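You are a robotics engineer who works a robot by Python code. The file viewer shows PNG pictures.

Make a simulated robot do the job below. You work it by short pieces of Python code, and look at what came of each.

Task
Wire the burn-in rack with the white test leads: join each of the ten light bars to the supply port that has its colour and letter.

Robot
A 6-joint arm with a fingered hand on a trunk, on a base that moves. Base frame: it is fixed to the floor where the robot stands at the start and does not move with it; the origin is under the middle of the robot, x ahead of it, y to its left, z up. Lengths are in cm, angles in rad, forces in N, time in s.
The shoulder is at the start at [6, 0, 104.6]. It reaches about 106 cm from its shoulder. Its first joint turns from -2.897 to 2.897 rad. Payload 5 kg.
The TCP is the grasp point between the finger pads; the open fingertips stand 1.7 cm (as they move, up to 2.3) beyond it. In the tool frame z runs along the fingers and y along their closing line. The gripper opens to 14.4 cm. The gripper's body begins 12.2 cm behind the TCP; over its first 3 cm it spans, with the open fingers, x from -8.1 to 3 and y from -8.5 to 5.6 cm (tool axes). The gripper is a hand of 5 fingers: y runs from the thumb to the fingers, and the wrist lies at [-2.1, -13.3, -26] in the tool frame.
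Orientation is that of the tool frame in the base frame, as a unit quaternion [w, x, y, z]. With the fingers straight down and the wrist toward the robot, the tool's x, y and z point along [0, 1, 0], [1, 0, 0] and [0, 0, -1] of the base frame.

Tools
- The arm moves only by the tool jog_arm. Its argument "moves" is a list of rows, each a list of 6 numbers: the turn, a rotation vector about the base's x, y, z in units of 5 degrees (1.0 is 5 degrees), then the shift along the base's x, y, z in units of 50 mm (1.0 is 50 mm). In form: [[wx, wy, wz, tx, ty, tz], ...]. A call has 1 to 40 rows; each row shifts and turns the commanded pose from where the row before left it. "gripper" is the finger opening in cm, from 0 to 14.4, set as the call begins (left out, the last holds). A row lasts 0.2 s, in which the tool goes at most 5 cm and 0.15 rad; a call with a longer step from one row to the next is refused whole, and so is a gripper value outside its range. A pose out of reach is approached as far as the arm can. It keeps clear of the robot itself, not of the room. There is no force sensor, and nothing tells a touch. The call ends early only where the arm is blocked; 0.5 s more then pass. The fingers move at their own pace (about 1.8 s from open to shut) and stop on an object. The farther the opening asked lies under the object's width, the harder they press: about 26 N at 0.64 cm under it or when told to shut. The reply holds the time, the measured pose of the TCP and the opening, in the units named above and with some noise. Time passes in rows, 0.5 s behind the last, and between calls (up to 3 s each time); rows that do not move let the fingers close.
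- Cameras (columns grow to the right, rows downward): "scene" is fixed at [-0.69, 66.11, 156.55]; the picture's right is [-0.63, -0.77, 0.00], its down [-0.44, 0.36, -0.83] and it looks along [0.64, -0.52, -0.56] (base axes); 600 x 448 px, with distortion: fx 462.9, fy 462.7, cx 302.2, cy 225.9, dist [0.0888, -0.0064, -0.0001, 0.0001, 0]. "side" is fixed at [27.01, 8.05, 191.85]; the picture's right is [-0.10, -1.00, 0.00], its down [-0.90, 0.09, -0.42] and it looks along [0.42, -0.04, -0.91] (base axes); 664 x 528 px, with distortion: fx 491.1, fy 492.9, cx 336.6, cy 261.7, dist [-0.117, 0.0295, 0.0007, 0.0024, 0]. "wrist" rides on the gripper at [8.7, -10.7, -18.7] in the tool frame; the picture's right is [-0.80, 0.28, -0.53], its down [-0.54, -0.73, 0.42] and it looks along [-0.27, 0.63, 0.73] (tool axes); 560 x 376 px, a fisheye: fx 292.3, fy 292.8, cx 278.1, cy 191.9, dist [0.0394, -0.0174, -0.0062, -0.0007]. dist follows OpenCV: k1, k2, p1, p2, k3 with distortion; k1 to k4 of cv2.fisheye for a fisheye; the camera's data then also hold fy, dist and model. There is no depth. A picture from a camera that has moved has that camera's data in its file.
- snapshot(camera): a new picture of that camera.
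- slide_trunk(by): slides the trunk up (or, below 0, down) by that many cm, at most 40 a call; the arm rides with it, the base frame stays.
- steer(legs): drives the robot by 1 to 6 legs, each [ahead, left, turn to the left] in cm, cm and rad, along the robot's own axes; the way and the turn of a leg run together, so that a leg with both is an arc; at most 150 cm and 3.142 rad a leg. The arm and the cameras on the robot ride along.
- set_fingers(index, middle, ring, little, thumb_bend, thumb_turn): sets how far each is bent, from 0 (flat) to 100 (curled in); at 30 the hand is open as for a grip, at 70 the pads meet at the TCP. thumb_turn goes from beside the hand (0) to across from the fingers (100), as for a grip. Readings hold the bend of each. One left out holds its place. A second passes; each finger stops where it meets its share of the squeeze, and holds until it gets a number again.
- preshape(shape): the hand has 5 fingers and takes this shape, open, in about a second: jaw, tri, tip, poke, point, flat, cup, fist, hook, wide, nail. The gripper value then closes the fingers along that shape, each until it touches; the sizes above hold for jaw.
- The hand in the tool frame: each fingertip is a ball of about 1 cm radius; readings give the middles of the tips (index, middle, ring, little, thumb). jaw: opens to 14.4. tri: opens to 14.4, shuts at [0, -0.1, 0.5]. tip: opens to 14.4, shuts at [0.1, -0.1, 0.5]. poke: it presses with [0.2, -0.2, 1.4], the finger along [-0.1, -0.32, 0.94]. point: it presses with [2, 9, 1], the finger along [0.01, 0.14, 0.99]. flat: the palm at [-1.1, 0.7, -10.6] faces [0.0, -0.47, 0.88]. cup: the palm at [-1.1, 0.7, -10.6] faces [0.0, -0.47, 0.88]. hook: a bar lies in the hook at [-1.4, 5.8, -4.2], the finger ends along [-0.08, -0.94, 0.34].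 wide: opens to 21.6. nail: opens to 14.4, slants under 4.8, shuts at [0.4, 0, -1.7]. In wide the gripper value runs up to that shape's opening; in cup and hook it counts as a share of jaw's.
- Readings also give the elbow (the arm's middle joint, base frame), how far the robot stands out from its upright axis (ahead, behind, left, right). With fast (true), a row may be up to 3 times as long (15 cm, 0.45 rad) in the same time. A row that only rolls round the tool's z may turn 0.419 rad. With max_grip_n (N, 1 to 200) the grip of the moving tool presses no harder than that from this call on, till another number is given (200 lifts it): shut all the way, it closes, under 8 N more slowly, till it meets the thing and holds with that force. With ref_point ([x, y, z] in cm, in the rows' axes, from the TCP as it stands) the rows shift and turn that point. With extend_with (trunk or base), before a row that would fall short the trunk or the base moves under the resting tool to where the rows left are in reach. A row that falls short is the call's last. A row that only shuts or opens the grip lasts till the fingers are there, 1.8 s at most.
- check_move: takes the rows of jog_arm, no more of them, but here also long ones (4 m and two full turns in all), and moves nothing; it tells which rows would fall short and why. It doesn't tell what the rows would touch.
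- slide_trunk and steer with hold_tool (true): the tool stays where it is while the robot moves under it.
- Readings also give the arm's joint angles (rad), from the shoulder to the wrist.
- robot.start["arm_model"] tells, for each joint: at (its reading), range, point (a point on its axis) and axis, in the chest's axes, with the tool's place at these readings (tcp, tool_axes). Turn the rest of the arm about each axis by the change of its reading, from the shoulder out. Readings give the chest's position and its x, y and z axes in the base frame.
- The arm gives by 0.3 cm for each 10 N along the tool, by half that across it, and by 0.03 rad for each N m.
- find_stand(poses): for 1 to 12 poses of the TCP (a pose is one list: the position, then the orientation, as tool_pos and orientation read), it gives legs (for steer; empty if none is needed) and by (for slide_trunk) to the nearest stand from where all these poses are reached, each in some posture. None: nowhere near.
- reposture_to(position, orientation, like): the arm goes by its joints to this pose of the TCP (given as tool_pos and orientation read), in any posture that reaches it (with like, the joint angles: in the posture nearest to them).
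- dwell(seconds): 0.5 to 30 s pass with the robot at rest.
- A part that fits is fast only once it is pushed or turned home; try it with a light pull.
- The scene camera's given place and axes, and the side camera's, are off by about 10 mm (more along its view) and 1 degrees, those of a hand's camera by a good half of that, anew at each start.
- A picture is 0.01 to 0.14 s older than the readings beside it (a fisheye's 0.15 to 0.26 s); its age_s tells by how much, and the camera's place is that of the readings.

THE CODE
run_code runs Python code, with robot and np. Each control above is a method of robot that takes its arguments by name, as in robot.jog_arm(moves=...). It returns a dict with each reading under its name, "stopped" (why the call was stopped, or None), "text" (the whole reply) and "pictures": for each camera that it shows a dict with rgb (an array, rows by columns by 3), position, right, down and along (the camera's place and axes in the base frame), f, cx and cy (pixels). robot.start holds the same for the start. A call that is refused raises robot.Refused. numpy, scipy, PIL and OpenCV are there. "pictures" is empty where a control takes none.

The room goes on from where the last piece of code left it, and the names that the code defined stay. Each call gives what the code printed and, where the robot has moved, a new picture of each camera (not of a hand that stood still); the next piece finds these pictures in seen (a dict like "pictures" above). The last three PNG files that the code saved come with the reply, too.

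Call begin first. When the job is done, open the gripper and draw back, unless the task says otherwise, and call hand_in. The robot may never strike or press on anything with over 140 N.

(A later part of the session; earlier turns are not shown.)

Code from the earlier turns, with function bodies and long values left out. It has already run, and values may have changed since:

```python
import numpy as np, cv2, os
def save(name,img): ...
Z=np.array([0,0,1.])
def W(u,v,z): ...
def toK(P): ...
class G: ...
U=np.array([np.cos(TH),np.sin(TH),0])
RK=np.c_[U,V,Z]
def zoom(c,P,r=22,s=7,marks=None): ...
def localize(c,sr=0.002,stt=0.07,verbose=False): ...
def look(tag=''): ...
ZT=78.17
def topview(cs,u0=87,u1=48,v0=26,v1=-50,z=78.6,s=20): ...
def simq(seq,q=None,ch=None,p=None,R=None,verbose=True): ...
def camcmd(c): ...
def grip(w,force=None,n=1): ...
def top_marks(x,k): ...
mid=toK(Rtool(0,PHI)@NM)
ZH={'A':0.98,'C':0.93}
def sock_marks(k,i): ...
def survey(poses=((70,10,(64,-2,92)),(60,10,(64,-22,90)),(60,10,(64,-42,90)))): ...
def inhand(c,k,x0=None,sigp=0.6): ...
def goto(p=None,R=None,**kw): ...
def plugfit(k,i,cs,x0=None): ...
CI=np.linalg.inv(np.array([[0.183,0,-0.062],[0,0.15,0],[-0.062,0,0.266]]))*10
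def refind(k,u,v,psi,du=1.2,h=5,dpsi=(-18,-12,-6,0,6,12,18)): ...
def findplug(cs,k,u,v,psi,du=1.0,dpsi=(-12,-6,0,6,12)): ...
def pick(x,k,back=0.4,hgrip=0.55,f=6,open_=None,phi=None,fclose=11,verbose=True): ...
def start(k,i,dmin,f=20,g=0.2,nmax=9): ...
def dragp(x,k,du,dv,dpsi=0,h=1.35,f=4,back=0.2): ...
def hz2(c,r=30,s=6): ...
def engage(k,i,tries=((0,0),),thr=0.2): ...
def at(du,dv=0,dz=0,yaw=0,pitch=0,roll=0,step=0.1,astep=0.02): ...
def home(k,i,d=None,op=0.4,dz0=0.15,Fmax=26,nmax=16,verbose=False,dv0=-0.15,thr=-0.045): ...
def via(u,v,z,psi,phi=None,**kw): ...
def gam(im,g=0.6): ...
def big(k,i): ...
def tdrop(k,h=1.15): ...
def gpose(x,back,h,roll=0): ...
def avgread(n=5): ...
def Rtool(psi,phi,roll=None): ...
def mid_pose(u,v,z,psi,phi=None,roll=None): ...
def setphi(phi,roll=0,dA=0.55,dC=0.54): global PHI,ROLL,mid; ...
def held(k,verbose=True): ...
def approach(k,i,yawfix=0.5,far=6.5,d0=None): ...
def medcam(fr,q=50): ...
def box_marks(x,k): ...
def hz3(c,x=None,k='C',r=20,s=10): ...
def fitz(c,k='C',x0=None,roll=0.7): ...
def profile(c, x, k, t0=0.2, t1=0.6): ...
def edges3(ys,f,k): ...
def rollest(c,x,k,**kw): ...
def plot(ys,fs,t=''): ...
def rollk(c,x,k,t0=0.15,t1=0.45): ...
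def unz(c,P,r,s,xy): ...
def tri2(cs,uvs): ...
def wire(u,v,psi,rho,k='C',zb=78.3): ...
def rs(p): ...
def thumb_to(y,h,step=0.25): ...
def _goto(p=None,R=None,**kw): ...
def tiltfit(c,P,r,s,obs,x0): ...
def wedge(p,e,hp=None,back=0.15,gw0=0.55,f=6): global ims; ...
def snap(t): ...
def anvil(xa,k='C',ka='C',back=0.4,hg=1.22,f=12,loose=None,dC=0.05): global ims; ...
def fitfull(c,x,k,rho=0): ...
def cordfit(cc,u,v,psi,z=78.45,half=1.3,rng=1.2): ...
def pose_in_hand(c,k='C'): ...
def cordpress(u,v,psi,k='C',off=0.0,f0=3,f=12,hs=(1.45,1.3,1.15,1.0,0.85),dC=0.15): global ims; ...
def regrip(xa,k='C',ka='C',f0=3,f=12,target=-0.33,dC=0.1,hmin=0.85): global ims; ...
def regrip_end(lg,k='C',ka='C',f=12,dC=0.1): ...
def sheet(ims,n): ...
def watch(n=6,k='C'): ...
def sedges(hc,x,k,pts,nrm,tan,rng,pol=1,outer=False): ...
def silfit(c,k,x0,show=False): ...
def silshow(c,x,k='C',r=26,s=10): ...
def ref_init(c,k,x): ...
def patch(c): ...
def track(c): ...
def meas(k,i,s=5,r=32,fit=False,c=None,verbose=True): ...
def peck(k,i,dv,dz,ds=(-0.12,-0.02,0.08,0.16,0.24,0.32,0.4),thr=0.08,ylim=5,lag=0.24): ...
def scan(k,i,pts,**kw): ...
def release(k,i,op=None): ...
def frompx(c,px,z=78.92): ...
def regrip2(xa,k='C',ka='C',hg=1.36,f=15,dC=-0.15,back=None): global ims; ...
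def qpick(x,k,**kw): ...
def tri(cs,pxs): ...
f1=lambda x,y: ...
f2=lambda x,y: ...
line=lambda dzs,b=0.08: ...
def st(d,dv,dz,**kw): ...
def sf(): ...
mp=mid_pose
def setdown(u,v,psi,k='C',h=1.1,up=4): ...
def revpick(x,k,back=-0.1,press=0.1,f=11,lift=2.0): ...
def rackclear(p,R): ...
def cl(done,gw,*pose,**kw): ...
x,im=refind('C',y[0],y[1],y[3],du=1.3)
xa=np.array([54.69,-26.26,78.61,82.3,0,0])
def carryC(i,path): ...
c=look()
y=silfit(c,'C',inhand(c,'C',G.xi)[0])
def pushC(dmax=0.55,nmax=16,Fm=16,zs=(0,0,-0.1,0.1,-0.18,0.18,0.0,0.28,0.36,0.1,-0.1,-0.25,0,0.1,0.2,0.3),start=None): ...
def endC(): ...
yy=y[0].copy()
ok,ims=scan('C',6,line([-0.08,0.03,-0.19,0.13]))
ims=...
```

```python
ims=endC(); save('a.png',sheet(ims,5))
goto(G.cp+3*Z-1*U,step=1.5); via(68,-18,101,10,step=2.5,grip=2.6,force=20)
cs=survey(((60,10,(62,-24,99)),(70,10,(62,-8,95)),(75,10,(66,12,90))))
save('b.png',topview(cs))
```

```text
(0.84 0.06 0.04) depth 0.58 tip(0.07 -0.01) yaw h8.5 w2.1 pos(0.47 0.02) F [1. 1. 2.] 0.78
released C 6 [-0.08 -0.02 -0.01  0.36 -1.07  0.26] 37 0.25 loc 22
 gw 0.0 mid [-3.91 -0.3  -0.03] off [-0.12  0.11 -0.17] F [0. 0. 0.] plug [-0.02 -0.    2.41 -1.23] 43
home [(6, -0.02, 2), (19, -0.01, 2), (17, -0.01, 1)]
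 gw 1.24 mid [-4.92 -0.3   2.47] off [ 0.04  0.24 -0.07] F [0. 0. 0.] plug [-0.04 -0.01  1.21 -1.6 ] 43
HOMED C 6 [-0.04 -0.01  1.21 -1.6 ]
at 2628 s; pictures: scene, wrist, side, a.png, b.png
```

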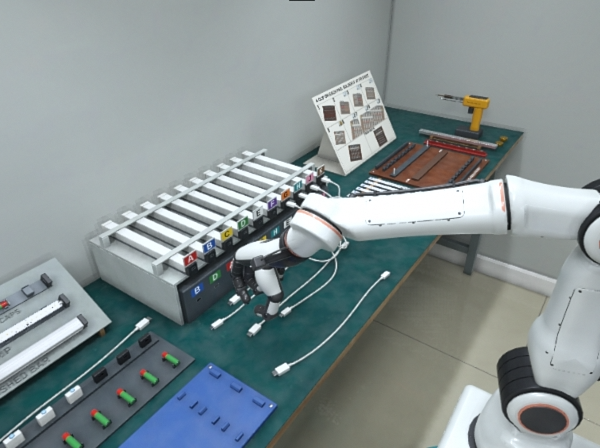

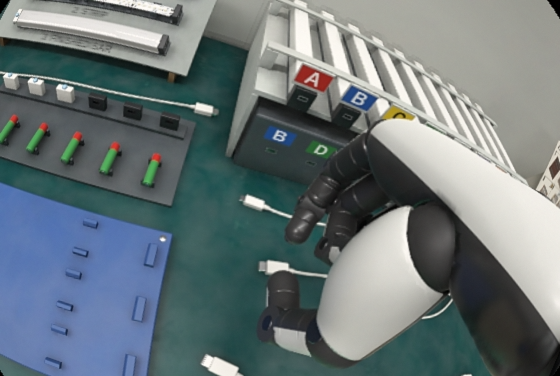

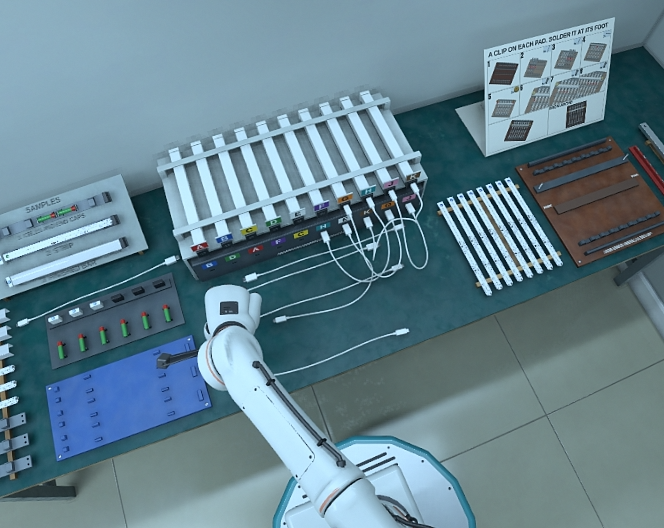

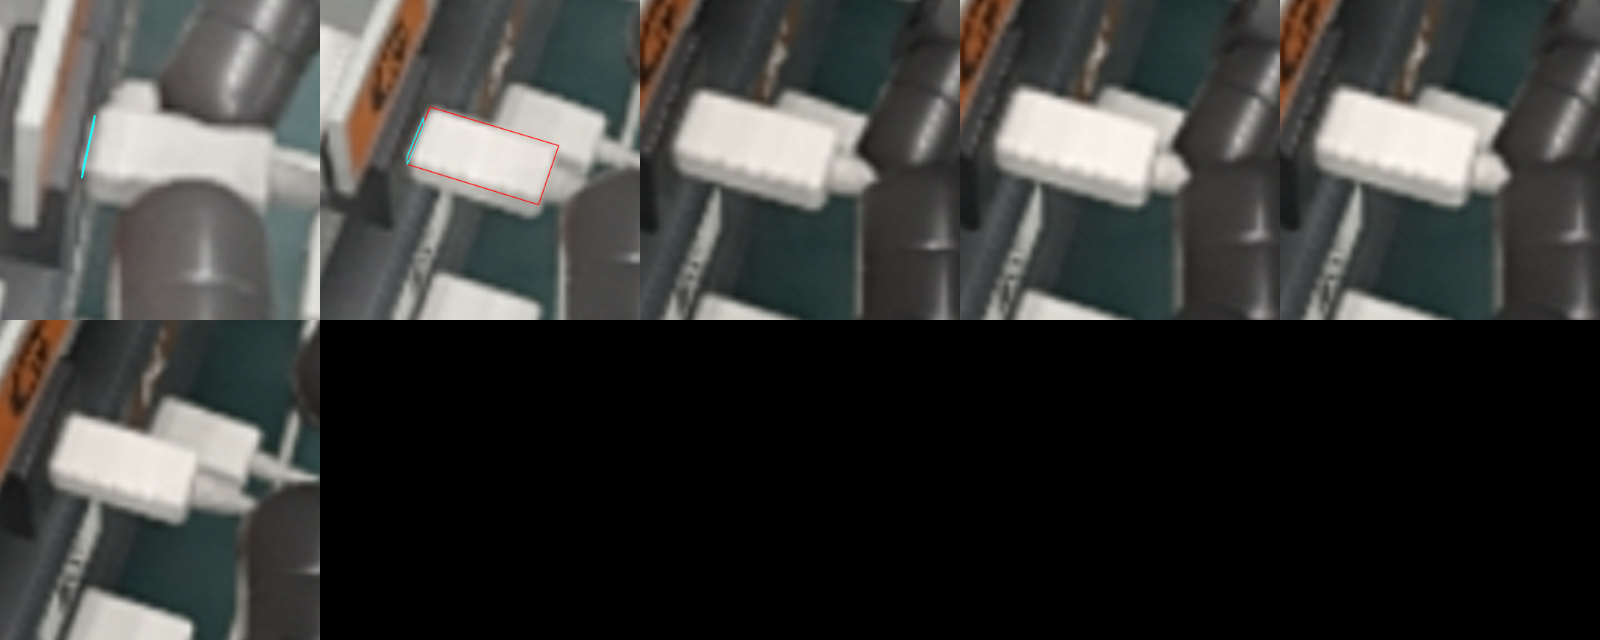

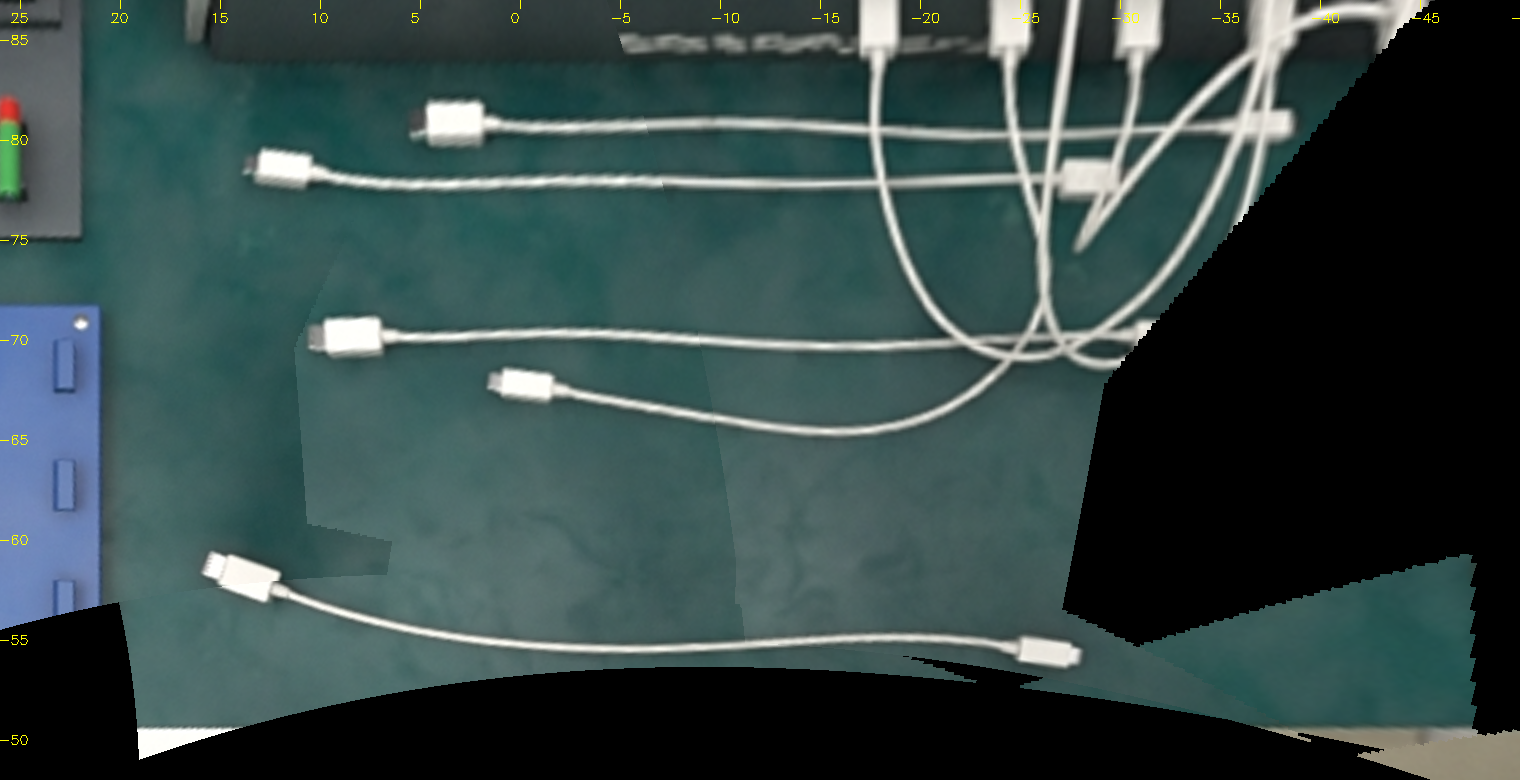

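```python
xe=findplug(cs,'C',67.7,-0.3,84); x4=findplug(cs,'A',70.2,8.3,90)
via(66,0,86,84,step=2)
y=dragp(xe,'C',-7.7,-7.0,16,h=1.38,back=0.0)
xe,im=refind('C',y[0],y[1],y[3],du=1.3); ims=[im]; print(rollk(G.fc,xe,'C'))
x,im=refind('A',x4[0],x4[1],x4[3],du=0.6,dpsi=(-4,0,4)); ims.append(im)
G.ref=None; ZH['A']=mid[2]-0.55
ims+=pick(x,'A',back=0.5,f=8)
save('a.png',sheet(ims,3))
```

```text
plug C [67.67 -0.33 78.62 82.99 -0.11 -0.01] 96 0.11
plug A [70.08  8.26 78.67 92.65  0.1  -0.06] 46 0.18
drag gw 0.5 0.52
plug C [59.88 -7.5  78.62 98.17 -0.02  0.2 ] 48 0.17
(np.float64(-0.5968261135320247), np.float64(1.2209243487401156), np.float64(0.2968390049720975), np.float64(2.98277115296533))
plug A [70.04  8.2  78.67 92.07  0.02 -0.05] 47 0.1
refit [-0.02  0.04 -0.   -0.36  0.01  0.21] 39 0.12
 down gw 1.99 h 0.86 inhand [ 0.09  0.   -0.31] 45 [ 0.49  1.95 -1.52  0.41 -2.2  -1.92]
 shut gw 1.38 h 0.86 inhand [0.06 0.05 0.34] 33 [ 0.38  1.56 -1.71  0.47 -1.78 -1.89]
 wait gw 1.29 h 0.87 inhand [0.07 0.05 0.14] 35 [ 0.38  1.56 -1.71  0.33 -1.74 -1.94]
 up.2 gw 1.24 h 0.90 inhand [0.08 0.07 0.12] 32 [ 0.38  1.56 -1.71  0.33 -1.74 -1.94]
 up.4 gw 1.10 h 0.99 inhand [0.06 0.08 1.41] 33 [ 0.38  1.49 -1.55  0.29 -1.77 -1.77]
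 up1.2 gw 1.14 h 1.70 inhand [0.08 0.12 2.  ] 31 [ 0.38  1.49 -1.55  0.42 -1.74 -1.72]
 lift gw 1.15 h 3.29 inhand [ 0.11  0.12 -0.26] 32 [ 0.38  1.49 -1.55  0.42 -1.74 -1.72]
at 2656 s; pictures: scene, wrist, side, a.png
```

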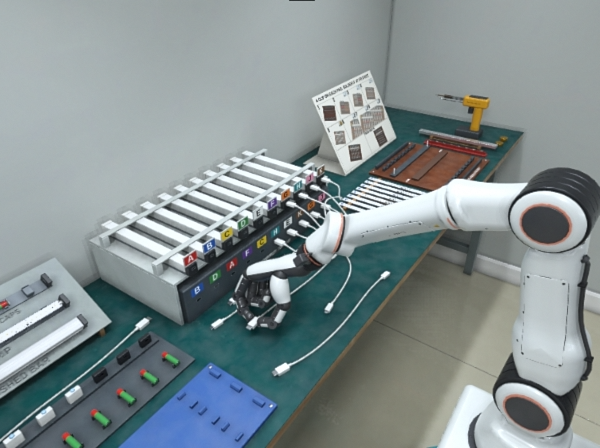

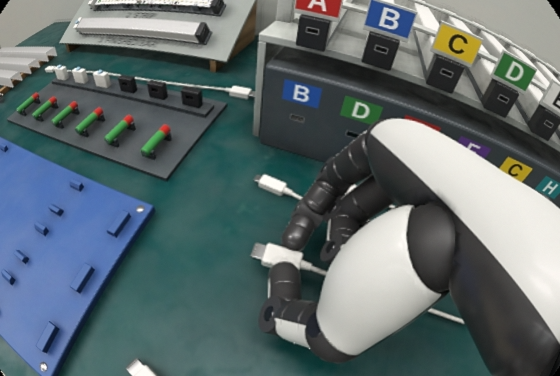

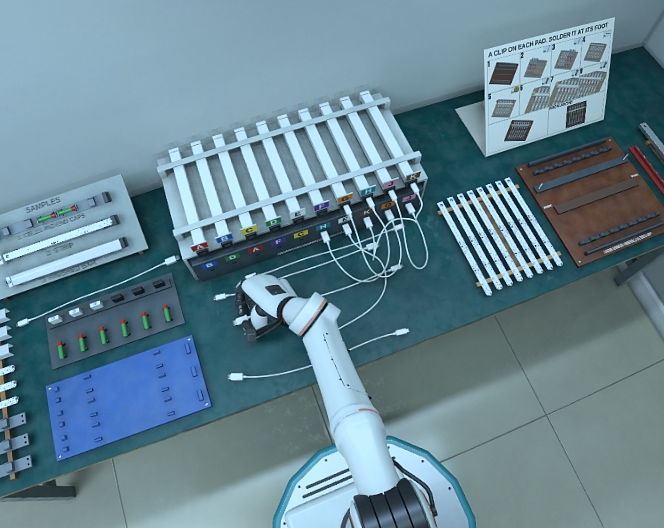

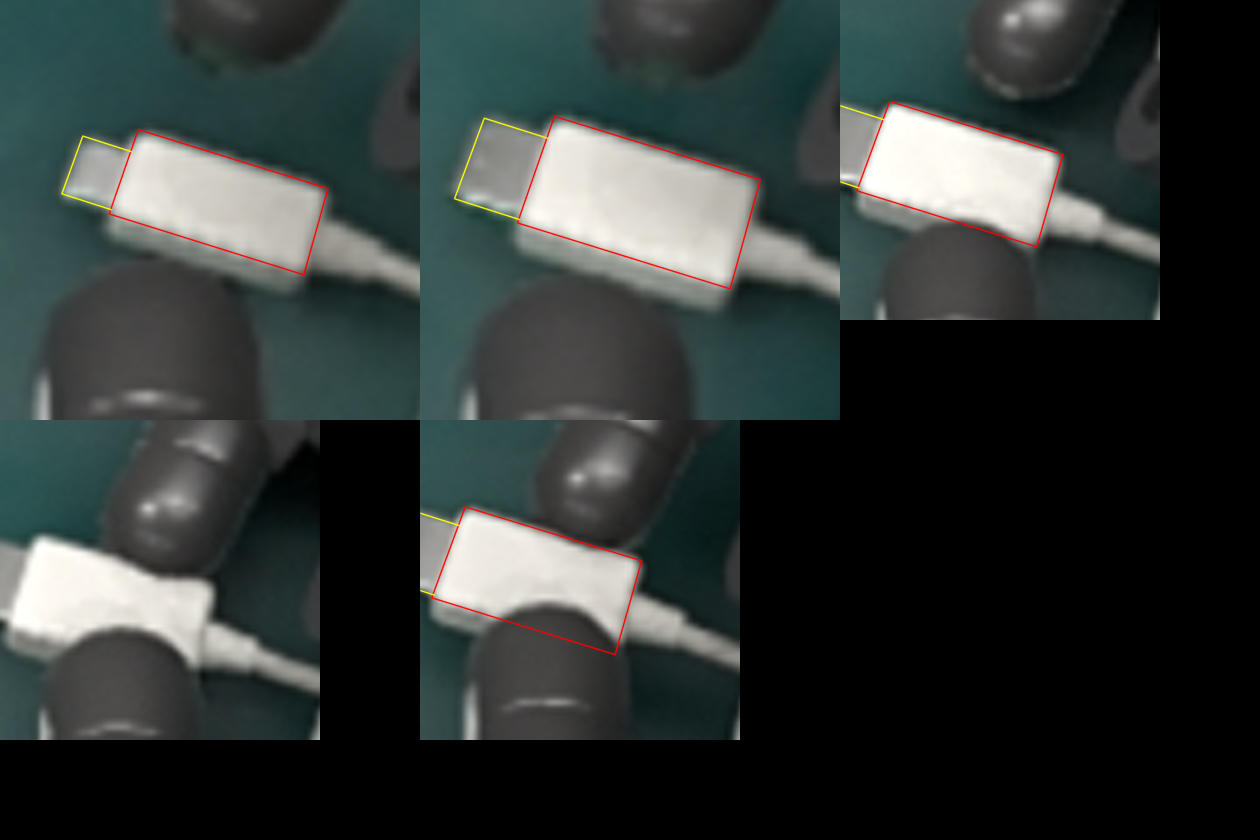

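```python
path=[(69,15,84,92),(68,17,96,90),(67,17,108,80),(67,15,120.5,50),(67,14.5,120.5,-20)]
ok=simq([mp(*p) for p in path]); print(ok)
ims=[]
if ok:
    for p in path:
        via(*p,step=1.8,astep=0.1); robot.dwell(seconds=0.5); c=held('A'); ims.append(hz2(c))
    save('a.png',sheet(ims,3))
```

```text
[69.052 15.518 82.326] [-0.108  0.004  0.     2.079  0.674  0.524 -0.5  ] E 0.00 marg 0.47 q6min 0.52 wrist [ 56.251   1.002 104.297]
[68.07  17.516 94.326] [-0.172 -0.118  0.     1.904  0.237  0.75  -0.083] E 0.00 marg 0.51 q6min 0.56 wrist [ 54.77    3.456 116.297]
[ 67.159  17.496 106.326] [-0.253 -0.179  0.     1.67  -0.171  1.012  0.314] E 0.00 marg 0.70 q6min 0.79 wrist [ 51.619   5.959 128.297]
[ 67.385  15.35  118.826] [-0.463 -0.073  0.     1.243 -0.906  1.565  0.856] E 0.00 marg 0.94 q6min 1.07 wrist [ 48.159  13.129 140.797]
[ 67.461  14.258 118.826] [-0.669  0.392  0.     0.732 -2.483  3.142  0.712] E 4.45 marg -0.28 q6min 1.64 wrist [ 58.797  31.565 140.797]
False
at 2656 s; pictures: none, as the robot has not moved
```

```python
path=[(69,15,84,92),(68,17,96,90),(67,17,108,80),(65,17,120.5,55)]
path2=[(65,15,116,35),(65.5,9,111,15),(66.5,3,104,0),(68,-4,96,-12),(71,-9,89,-15),(74,-11.7,85,-5)]
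ok=simq([mp(*p) for p in path+path2]); print(ok)
ims=[]
if ok:
    for p in path:
        via(*p,step=1.8,astep=0.1); robot.dwell(seconds=0.5); c=held('A'); ims.append(hz2(c))
    save('a.png',sheet(ims,4))
```

```text
[69.052 15.518 82.326] [-0.108  0.004  0.     2.079  0.674  0.524 -0.5  ] E 0.00 marg 0.47 q6min 0.52 wrist [ 56.251   1.002 104.297]
[68.07  17.516 94.326] [-0.172 -0.118  0.     1.904  0.237  0.75  -0.083] E 0.00 marg 0.51 q6min 0.56 wrist [ 54.77    3.456 116.297]
[ 67.159  17.496 106.326] [-0.253 -0.179  0.     1.67  -0.171  1.012  0.314] E 0.00 marg 0.70 q6min 0.79 wrist [ 51.619   5.959 128.297]
[ 65.353  17.383 118.826] [-0.495 -0.112  0.     1.283 -0.861  1.537  0.819] E 0.00 marg 0.95 q6min 1.08 wrist [ 46.394  13.494 140.797]
[ 65.463  15.239 114.326] [-0.599 -0.102  0.     1.394 -1.175  1.691  1.194] E 0.00 marg 1.17 q6min 1.56 wrist [ 46.317  18.069 136.297]
[ 66.017   9.066 109.326] [-0.566 -0.082  0.     1.5   -1.342  1.836  1.446] E 0.00 marg 1.03 q6min 1.72 wrist [ 48.993  18.274 131.297]
[ 67.016   2.93  102.326] [-0.476 -0.047  0.     1.637 -1.366  1.834  1.689] E 0.00 marg 0.93 q6min 1.83 wrist [ 52.956  16.23  124.297]
[68.49  -4.176 94.326] [-0.342  0.021  0.     1.757 -1.326  1.726  1.926] E 0.00 marg 0.81 q6min 1.73 wrist [ 57.502  11.757 116.297]
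[71.48  -9.201 87.326] [-0.226  0.122  0.     1.813 -1.277  1.527  2.082] E 0.00 marg 0.75 q6min 1.53 wrist [ 61.341   7.285 109.297]
[ 74.508 -11.815  83.326] [-0.129  0.141  0.     1.892 -1.235  1.212  2.101] E 0.00 marg 0.67 q6min 1.21 wrist [ 61.66    2.66  105.297]
True
  held gw 1.15 rel [0.61 0.05] yaw 1.4 31
  held gw 0.97 rel [0.68 0.09] yaw -0.3 35
  held gw 1.01 rel [0.69 0.05] yaw -2.5 25
  held gw 0.92 rel [0.81 0.28] yaw -5.7 27
at 2666 s; pictures: scene, wrist, side, a.png
```

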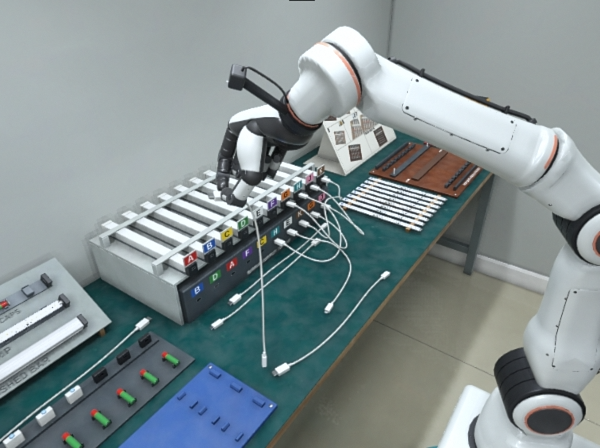

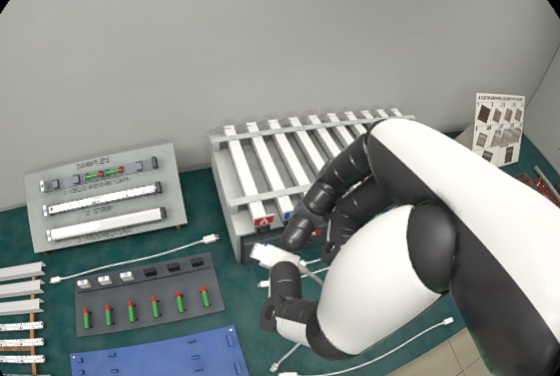

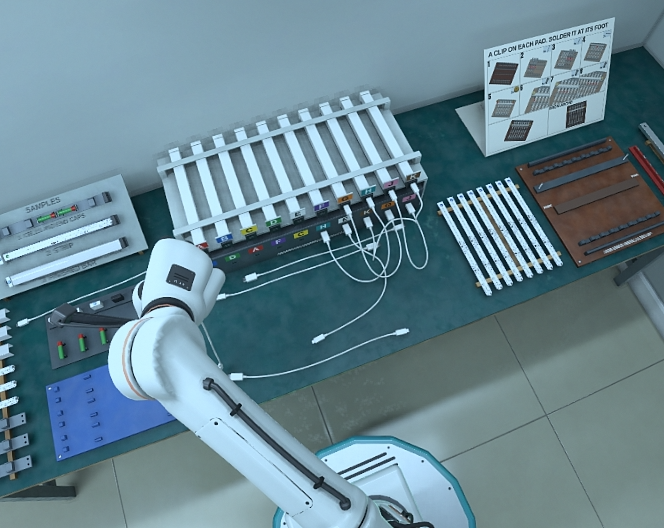

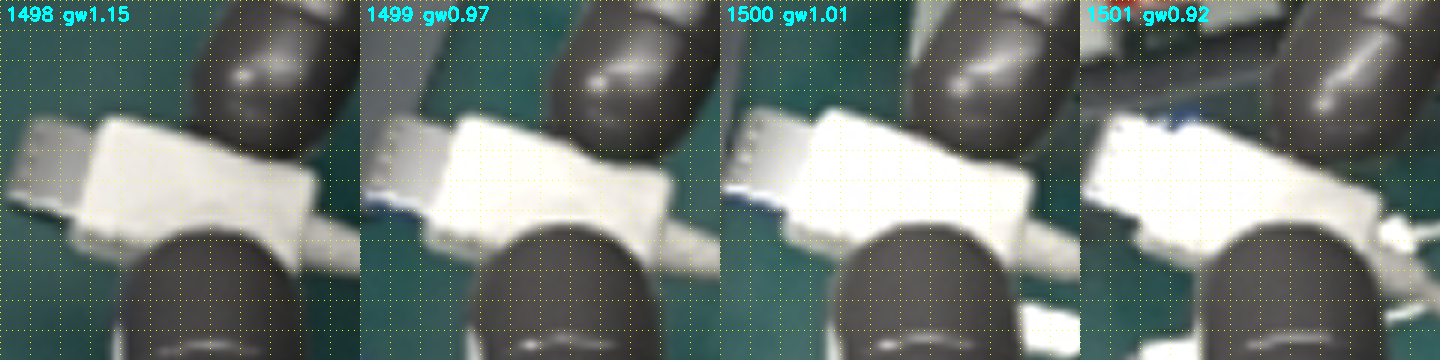

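```python
for p in [(67,19,116.5,45),(66.5,13,111,25),(67,5,103,0),(68,-3,94,-25),(68.5,-9,85,-55),(68.5,-10,81,-65)]:
    via(*p,step=2.5,astep=0.13); print(G.last['grip_width'],end=' ')
    if G.last['grip_width']<0.4: break
c=look(); ims=[hz2(c)]
if c['gw']>0.4:
    setdown(68.5,-10,-65,k='A',h=1.3)
save('a.png',sheet(ims,1))
```

```text
0.9 0.88 0.81 0.87 0.84 0.83
at 2683 s; pictures: scene, wrist, side, a.png
```

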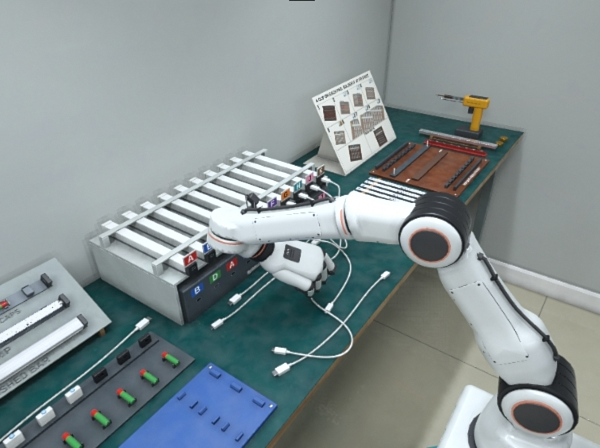

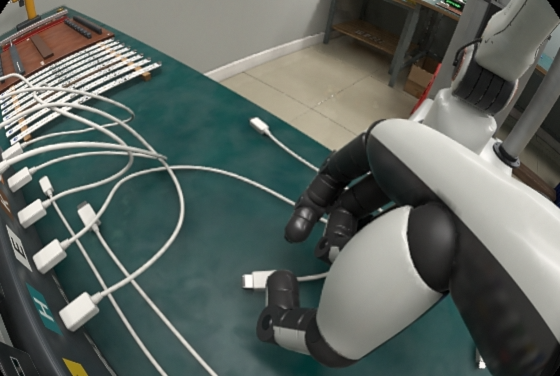

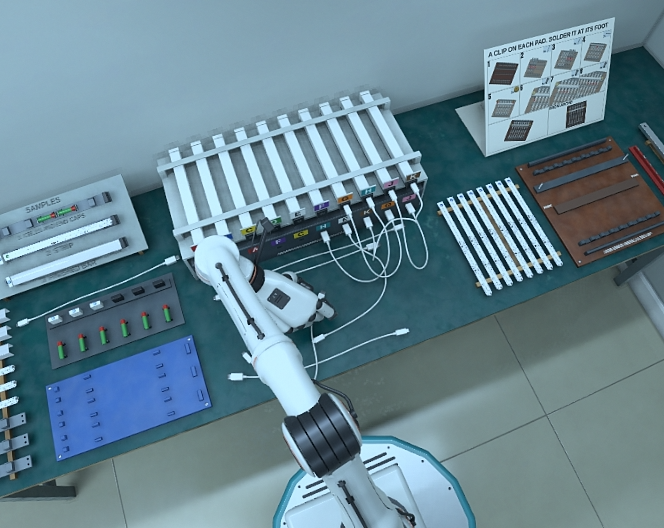

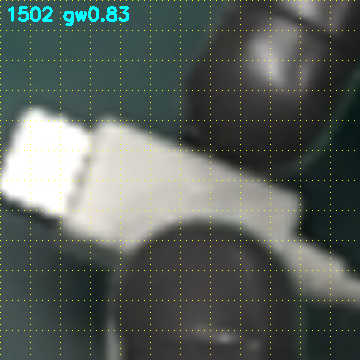

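```python
c=camcmd(look()); p=frompx(c,(268,281)); print(p)
x,im=refind('A',p[0],p[1],-48,du=1.0); ims=[im]; print(rollk(G.fc,x,'A'))
save('a.png',sheet(ims+[zoom(G.fc,W(*x[:3]),30,7)],2))
```

```text
[ 69.414 -10.967  78.92 ]
plug A [ 69.26 -11.02  78.67 -41.26  -0.05   0.23] 41 0.31
(np.float64(-1.6395090534965817), np.float64(1.534149625870021), np.float64(0.3736540337182316), np.float64(4.253571204836823))
at 2685 s; pictures: scene, wrist, side, a.png
```

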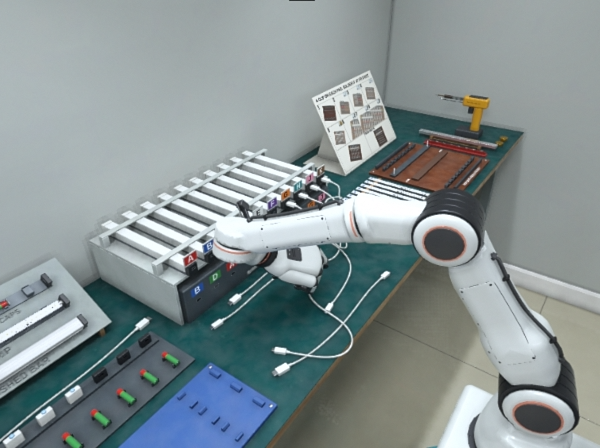

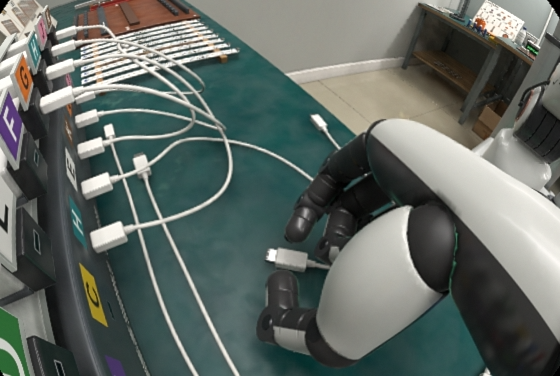

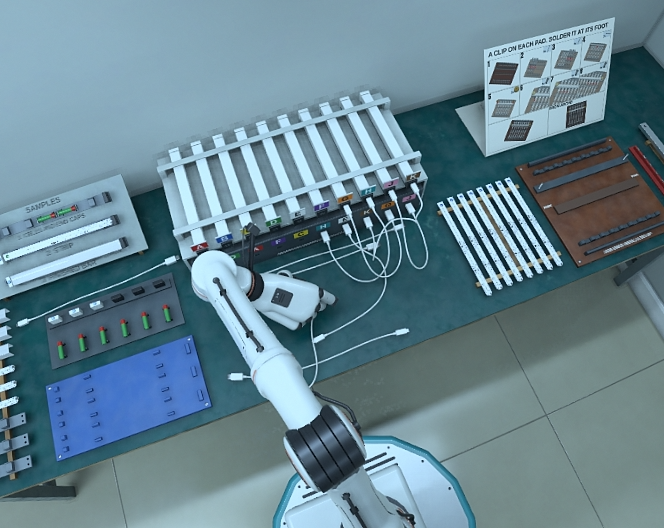

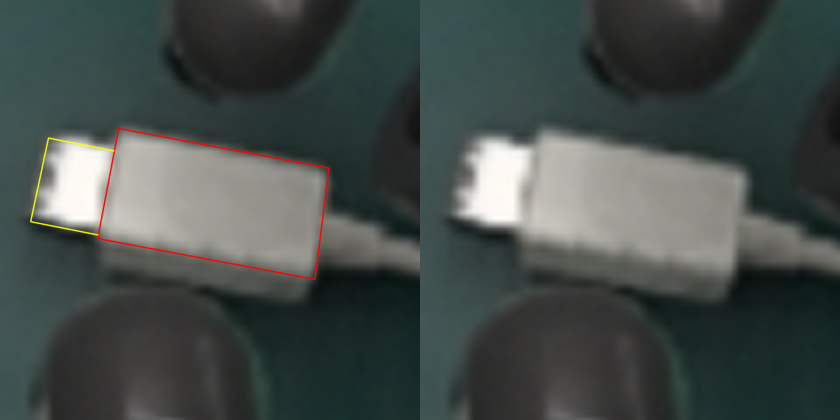

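```python
ims=pick(x,'A',back=0.5,f=8)
via(72,-11.5,83,-20,step=1.2); via(74.5,-11.7,83.8,-3,step=1.2); c=held('A'); ims.append(hz2(c))
G.cur=('A',4); G.ref=None
im=approach('A',4,far=5.5); ims+=big('A',4)
save('a.png',sheet(ims,3))
```

```text
refit [ 0.05  0.04 -0.   -0.68 -0.04  0.22] 32 0.17
 down gw 2.00 h 0.94 inhand [-0.08 -0.05 -0.84] 38 [ 0.42  1.94 -1.61  0.42 -2.1  -1.78]
 shut gw 1.37 h 0.74 inhand [-0.07  0.01  0.39] 24 [ 0.4   1.47 -1.67  0.39 -1.66 -1.91]
 wait gw 1.31 h 0.75 inhand [-0.08  0.01  0.13] 25 [ 0.4   1.47 -1.67  0.39 -1.66 -1.91]
 up.2 gw 1.29 h 0.76 inhand [-0.06  0.02  0.12] 24 [ 0.4   1.47 -1.67  0.39 -1.66 -1.91]
 up.4 gw 1.16 h 0.96 inhand [-0.08 -0.    1.75] 29 [ 0.39  1.52 -1.66  0.3  -1.79 -1.97]
 up1.2 gw 1.15 h 1.73 inhand [-0.05  0.06  2.34] 27 [ 0.39  1.61 -1.59  0.31 -1.85 -1.7 ]
 lift gw 1.15 h 3.32 inhand [-0.06  0.06  2.01] 29 [ 0.39  1.61 -1.59  0.31 -1.85 -1.7 ]
  held gw 1.06 rel [ 0.51 -0.03] yaw 1.2 32
inhand [ 0.5   0.02 -0.55  2.03  0.01  0.38] 30 0.41 gw 1.06
vo 79 off [-0.12 -0.04  0.01] [0.07 0.32 0.08]
 cmd [-0.5 -0.   0. ] give [ 0.02  0.   -0.02] 79 | gw 1.06 [0.51 0.03 1.26] 0.37 | tip [-0.59 -0.05 -0.02]
at 2706 s; pictures: scene, wrist, side, a.png
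```

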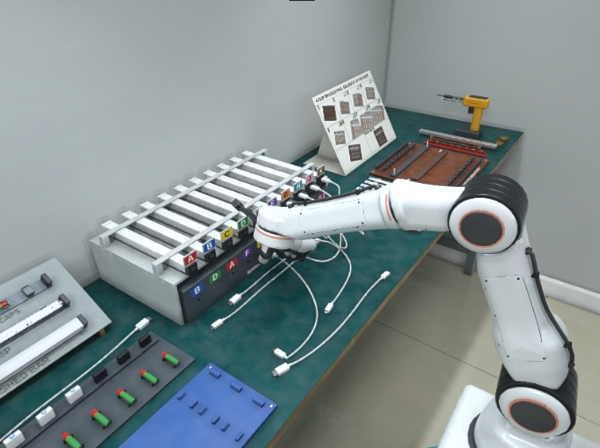

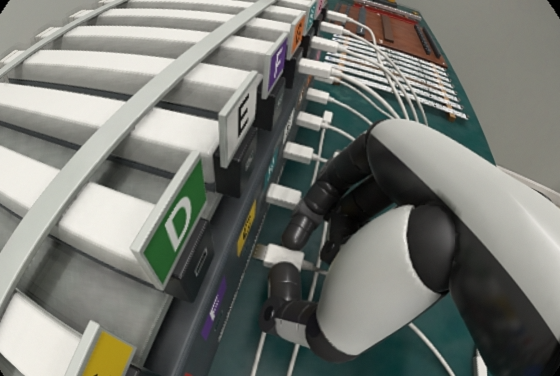

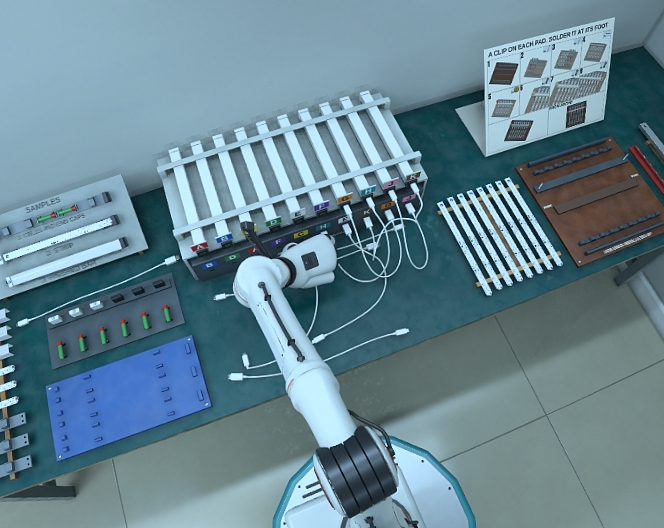

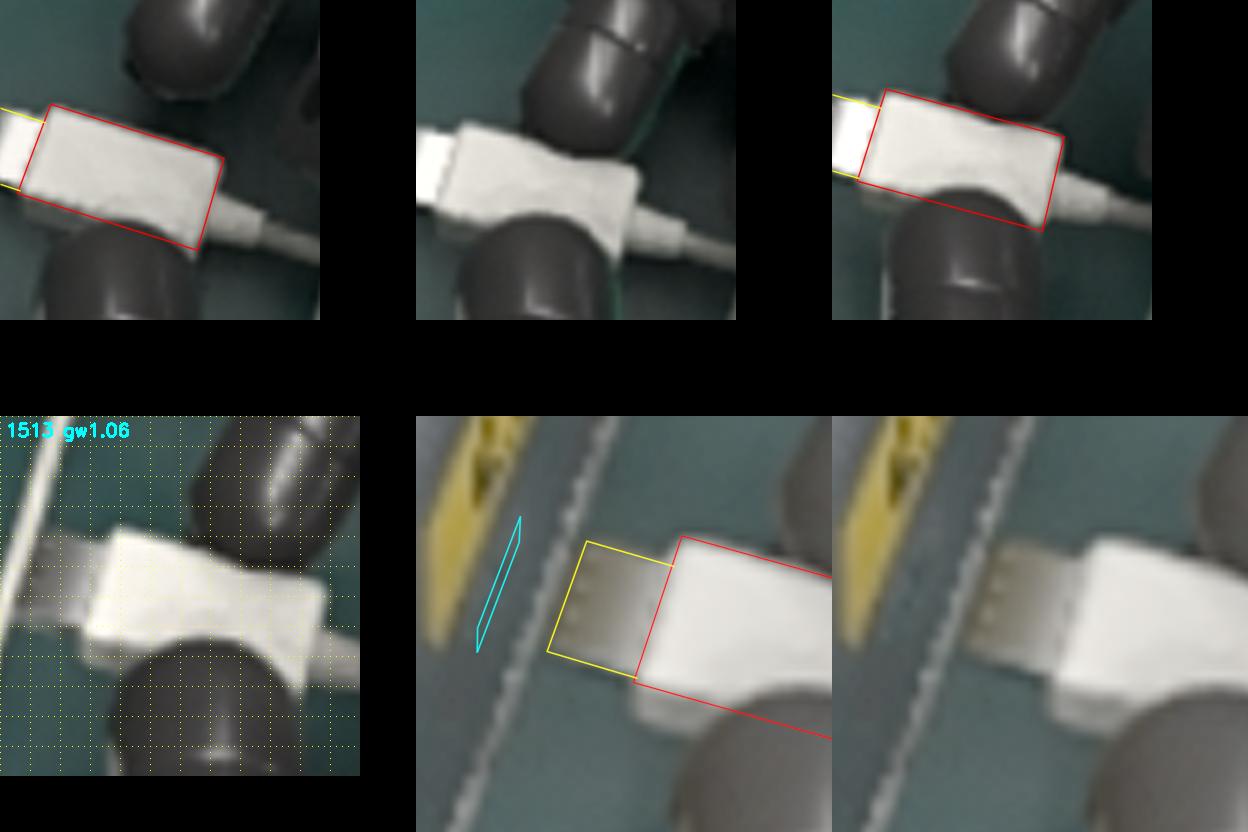

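```python
G.log=[]; G.verb=True
ok,ims=engage('A',4,((0,0),(-0.03,-0.1),(0.04,0.1)))
if ok:
    d,b=start('A',4,0.45); ims+=b
print(ok); save('a.png',sheet([gam(i) for i in ims],4))
```

```text
try 0 0
 cmd [-0.4  0.   0. ] give [ 0.04  0.   -0.06] 79 | gw 1.06 [0.51 0.03 1.34] 0.39 | tip [-0.37  0.01 -0.05]
 cmd [-0.3 -0.   0. ] give [ 0.1  -0.05 -0.03] 78 | gw 1.06 [0.5  0.02 1.8 ] 0.41 | tip [-0.24 -0.04  0.01]
 cmd [-0.25  0.    0.  ] give [ 0.07 -0.06 -0.02] 78 | gw 1.06 [0.51 0.03 1.43] 0.4 | tip [-0.26 -0.04  0.02]
 cmd [-0.05  0.    0.  ] give [ 0.   -0.05 -0.01] 77 | gw 1.06 [0.51 0.03 1.73] 0.45 | tip [-0.12  0.01  0.02]
 cmd [ 0.07 -0.    0.  ] give [ 0.01 -0.01 -0.03] 75 | gw 1.06 [0.51 0.03 0.89] 0.44 | tip [ 0.01  0.03 -0.  ]
 cmd [ 0.16 -0.    0.  ] give [-0.06  0.01 -0.03] 76 | gw 1.09 [0.51 0.02 0.63] 0.42 | tip [ 0.04  0.02 -0.01]
 cmd [ 0.25 -0.   -0.04] give [-0.03 -0.04  0.  ] 74 | gw 1.09 [0.48 0.03 1.65] 0.36 | tip [ 0.12  0.02 -0.01]
 cmd [ 0.33  0.   -0.04] give [-0.02 -0.09  0.02] 73 | gw 1.12 [0.44 0.03 2.77] 0.37 | tip [0.18 0.02 0.01]
 cmd [ 0.41  0.   -0.04] give [-0.07 -0.06 -0.01] 72 | gw 1.13 [0.42 0.01 2.28] 0.31 | tip [ 0.18  0.   -0.02]
try -0.03 -0.1
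 cmd [-0.4  -0.03 -0.1 ] give [ 0.1  -0.04 -0.06] 79 | gw 1.13 [0.52 0.05 1.45] 0.29 | tip [-0.36  0.01 -0.13]
 cmd [-0.3  -0.03 -0.1 ] give [ 0.01  0.01 -0.07] 79 | gw 1.13 [0.5  0.01 1.07] 0.38 | tip [-0.39 -0.03 -0.12]
 cmd [-0.05 -0.03 -0.1 ] give [ 0.05 -0.   -0.09] 76 | gw 1.13 [0.51 0.01 1.07] 0.27 | tip [-0.04 -0.04 -0.13]
 cmd [ 0.07 -0.03 -0.1 ] give [ 0.09 -0.04 -0.09] 76 | gw 1.15 [ 0.49 -0.    0.4 ] 0.28 | tip [ 0.1  -0.12 -0.13]
 cmd [ 0.16 -0.03 -0.1 ] give [-0.03 -0.04 -0.08] 78 | gw 1.15 [0.52 0.01 0.4 ] 0.32 | tip [ 0.11 -0.11 -0.12]
 cmd [ 0.25 -0.03 -0.14] give [-0.03 -0.08 -0.03] 72 | gw 1.16 [0.47 0.   1.65] 0.27 | tip [ 0.14 -0.1  -0.11]
 cmd [ 0.33 -0.03 -0.14] give [-0.08 -0.05 -0.01] 72 | gw 1.1 [ 0.47 -0.01  1.44] 0.26 | tip [ 0.17 -0.09 -0.09]
 cmd [ 0.41 -0.03 -0.14] give [-0.06 -0.05 -0.05] 71 | gw 1.1 [ 0.43 -0.01  0.49] 0.28 | tip [ 0.24 -0.14 -0.13]
 cmd [ 0.55 -0.04 -0.14] give [-0.1   0.    0.03] 69 | gw 1.05 [ 0.42 -0.05  0.67] 0.26 | tip [ 0.32 -0.15 -0.15]
 cmd [ 0.65 -0.03 -0.16] give [-0.18 -0.04  0.04] 68 | gw 1.06 [ 0.41 -0.05  1.48] 0.3 | tip [ 0.33 -0.15 -0.16]
 cmd [ 0.7  -0.03 -0.07] give [-0.18 -0.05 -0.06] 66 | gw 1.06 [ 0.41 -0.04  1.09] 0.2 | tip [ 0.38 -0.17 -0.17]
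 cmd [ 0.72 -0.04 -0.17] give [-0.19 -0.04  0.08] 67 | gw 1.06 [ 0.41 -0.04  2.26] 0.31 | tip [ 0.4  -0.13 -0.12]
 cmd [ 0.76 -0.02 -0.05] give [-0.14 -0.06 -0.01] 69 | gw 1.06 [ 0.37 -0.07  3.49] 0.29 | tip [ 0.44 -0.1  -0.1 ]
 cmd [ 0.82  0.01 -0.13] give [-0.19 -0.12  0.05] 66 | gw 1.06 [ 0.36 -0.07  4.01] 0.39 | tip [ 0.45 -0.11 -0.12]
 cmd [ 0.86  0.01 -0.05] give [-0.22 -0.11 -0.03] 64 | gw 1.06 [ 0.37 -0.06  3.8 ] 0.4 | tip [ 0.46 -0.11 -0.12]
depths [0.32, 0.33, 0.38, 0.4, 0.44, 0.45, 0.46]
True
at 2724 s; pictures: scene, wrist, side, a.png
```

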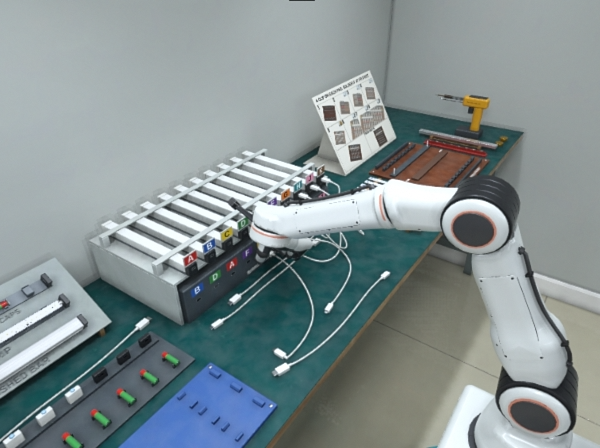

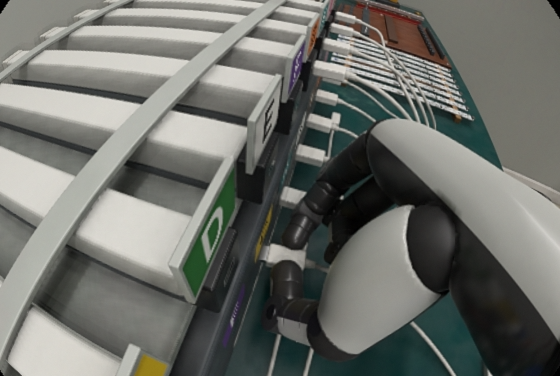

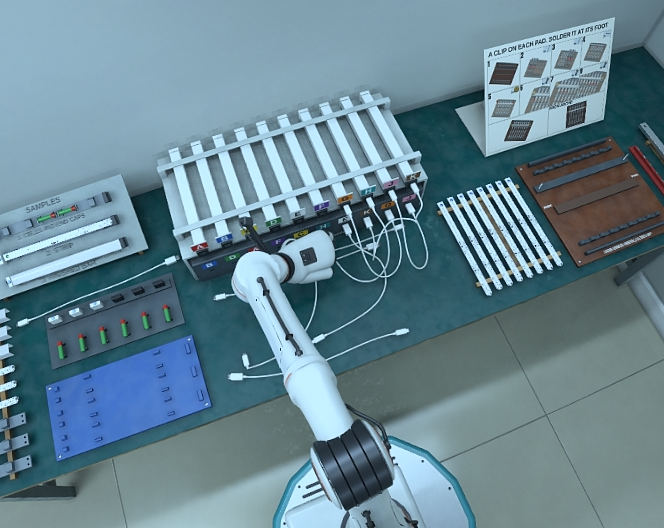

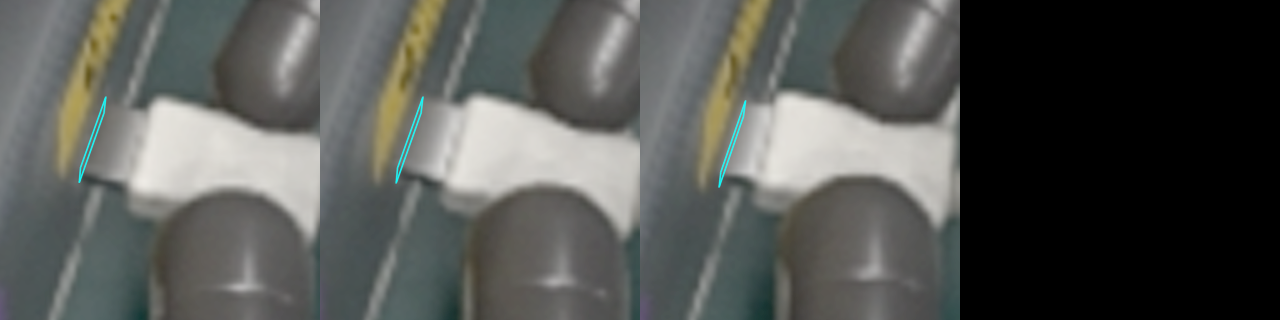

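```python
def endA(k,i):
    act=toK(G.cp-G.p0)+G.m['give']; at(act[0],act[1]*0.5,act[2]*0.5); ims=[release(k,i)]; ims+=home(k,i); return [cv2.resize(a,(320,320)) for a in ims]
ims=endA('A',4)
c=localize(look())
for j in (5,6):
    y,d,n,mad=plugfit('A',j,[c]); print(j,d.round(2),n,mad); ims.append(zoom(c,W(*y[:3]),26,6,top_marks(y,'A')[:1]+sock_marks('A',j)))
save('a.png',sheet(ims,5))
```

```text
released A 4 [-0.48 -0.05 -0.01  1.9  -0.55  1.16] 45 0.22 loc 54
 gw 0.3 mid [-4.51 -0.27  0.3 ] off [-0.08 -0.03 -0.05] F [0. 0. 0.] plug [-0.48 -0.07  1.98 -0.4 ] 45
home [(0, -0.49, 2), (11, -0.48, 1), (15, -0.47, 0), (25, -0.46, -1), (20, -0.44, -2), (31, -0.42, -1), (22, -0.04, 2), (23, -0.02, 0)]
 gw 1.1 mid [-5.1  -0.37  2.88] off [-0.03  0.05 -0.13] F [0. 0. 0.] plug [-0.01 -0.01  0.81  0.8 ] 46
HOMED A 4 [-0.01 -0.01  0.81  0.8 ]
5 [-0.04  0.02 -0.01  0.58  0.45  0.97] 48 0.13
6 [-0.03  0.02  0.    0.56  0.19  0.4 ] 47 0.13
at 2741 s; pictures: scene, wrist, side, a.png
```

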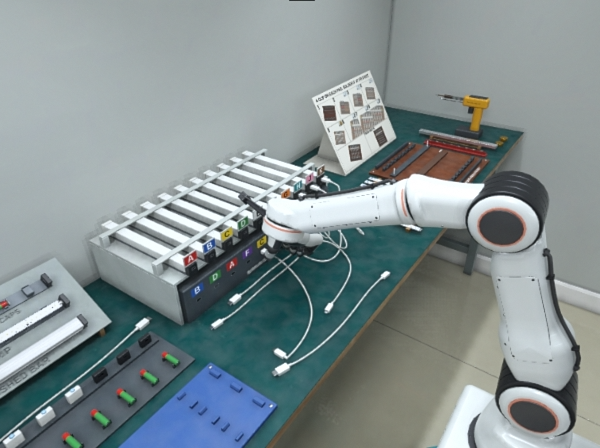

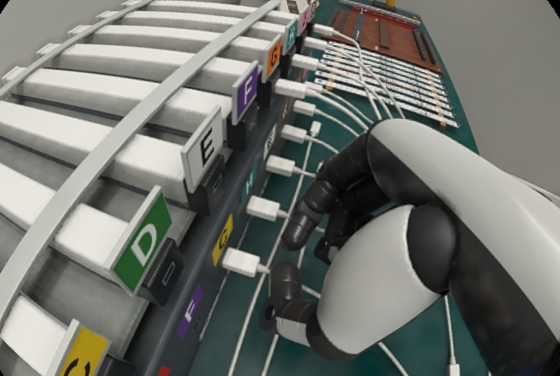

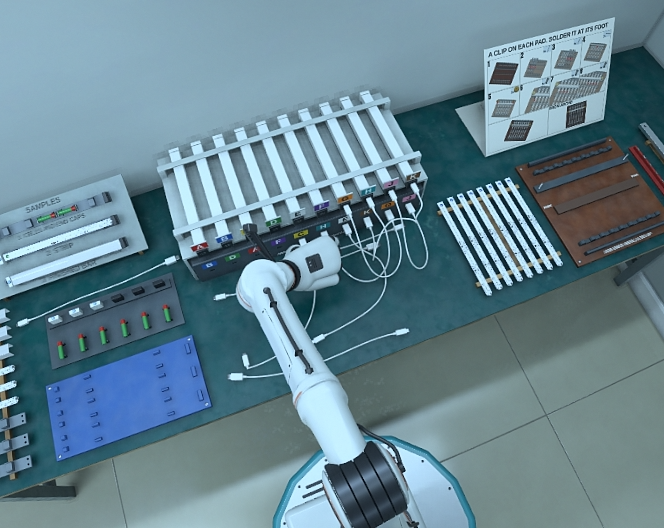

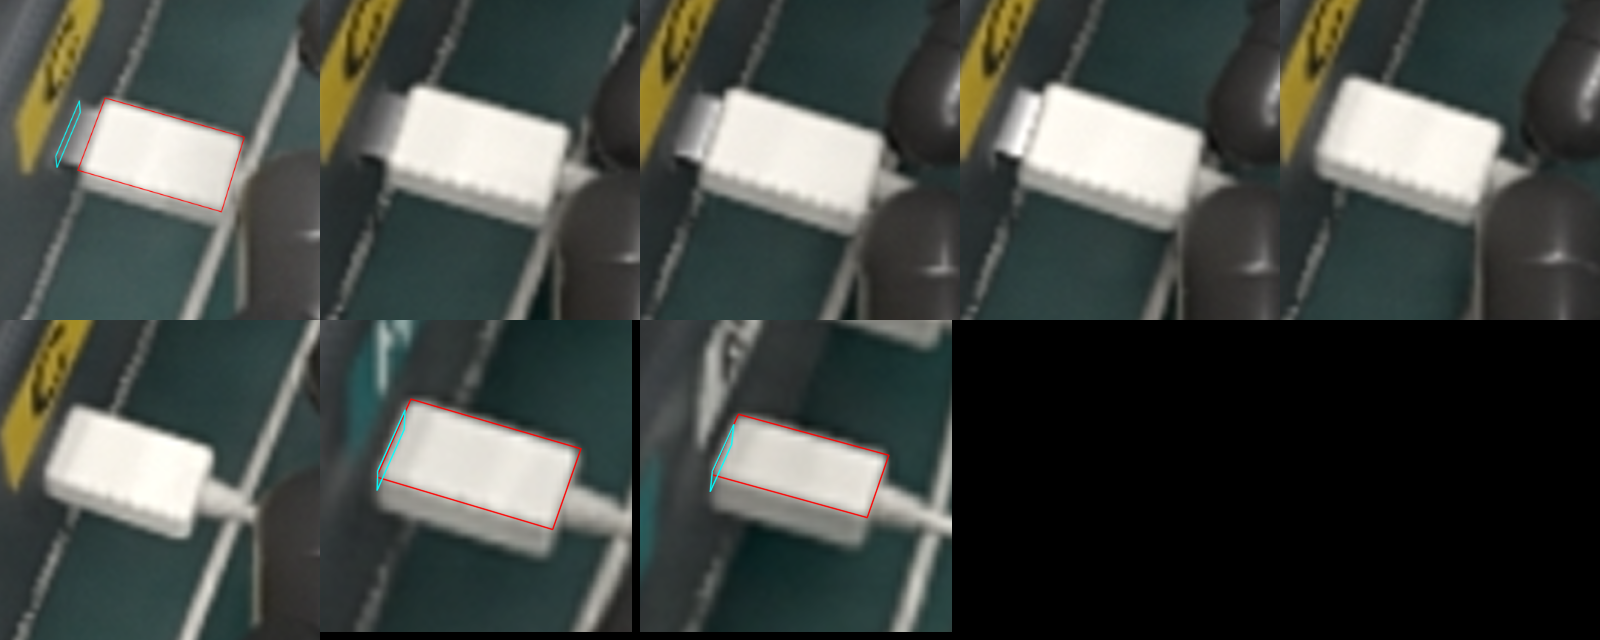

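```python
goto(G.cp+3*Z-3*U,step=1.5); via(68,-10,94,10,step=2.5,grip=2.6,force=20)
def sv(): 
    global cs
    cs=survey(((60,10,(62,-24,99)),(70,10,(62,-8,95)),(75,10,(64,10,90)))); return topview(cs)
save('b.png',sv())
```

```text
at 2749 s; pictures: scene, wrist, side, b.png
```

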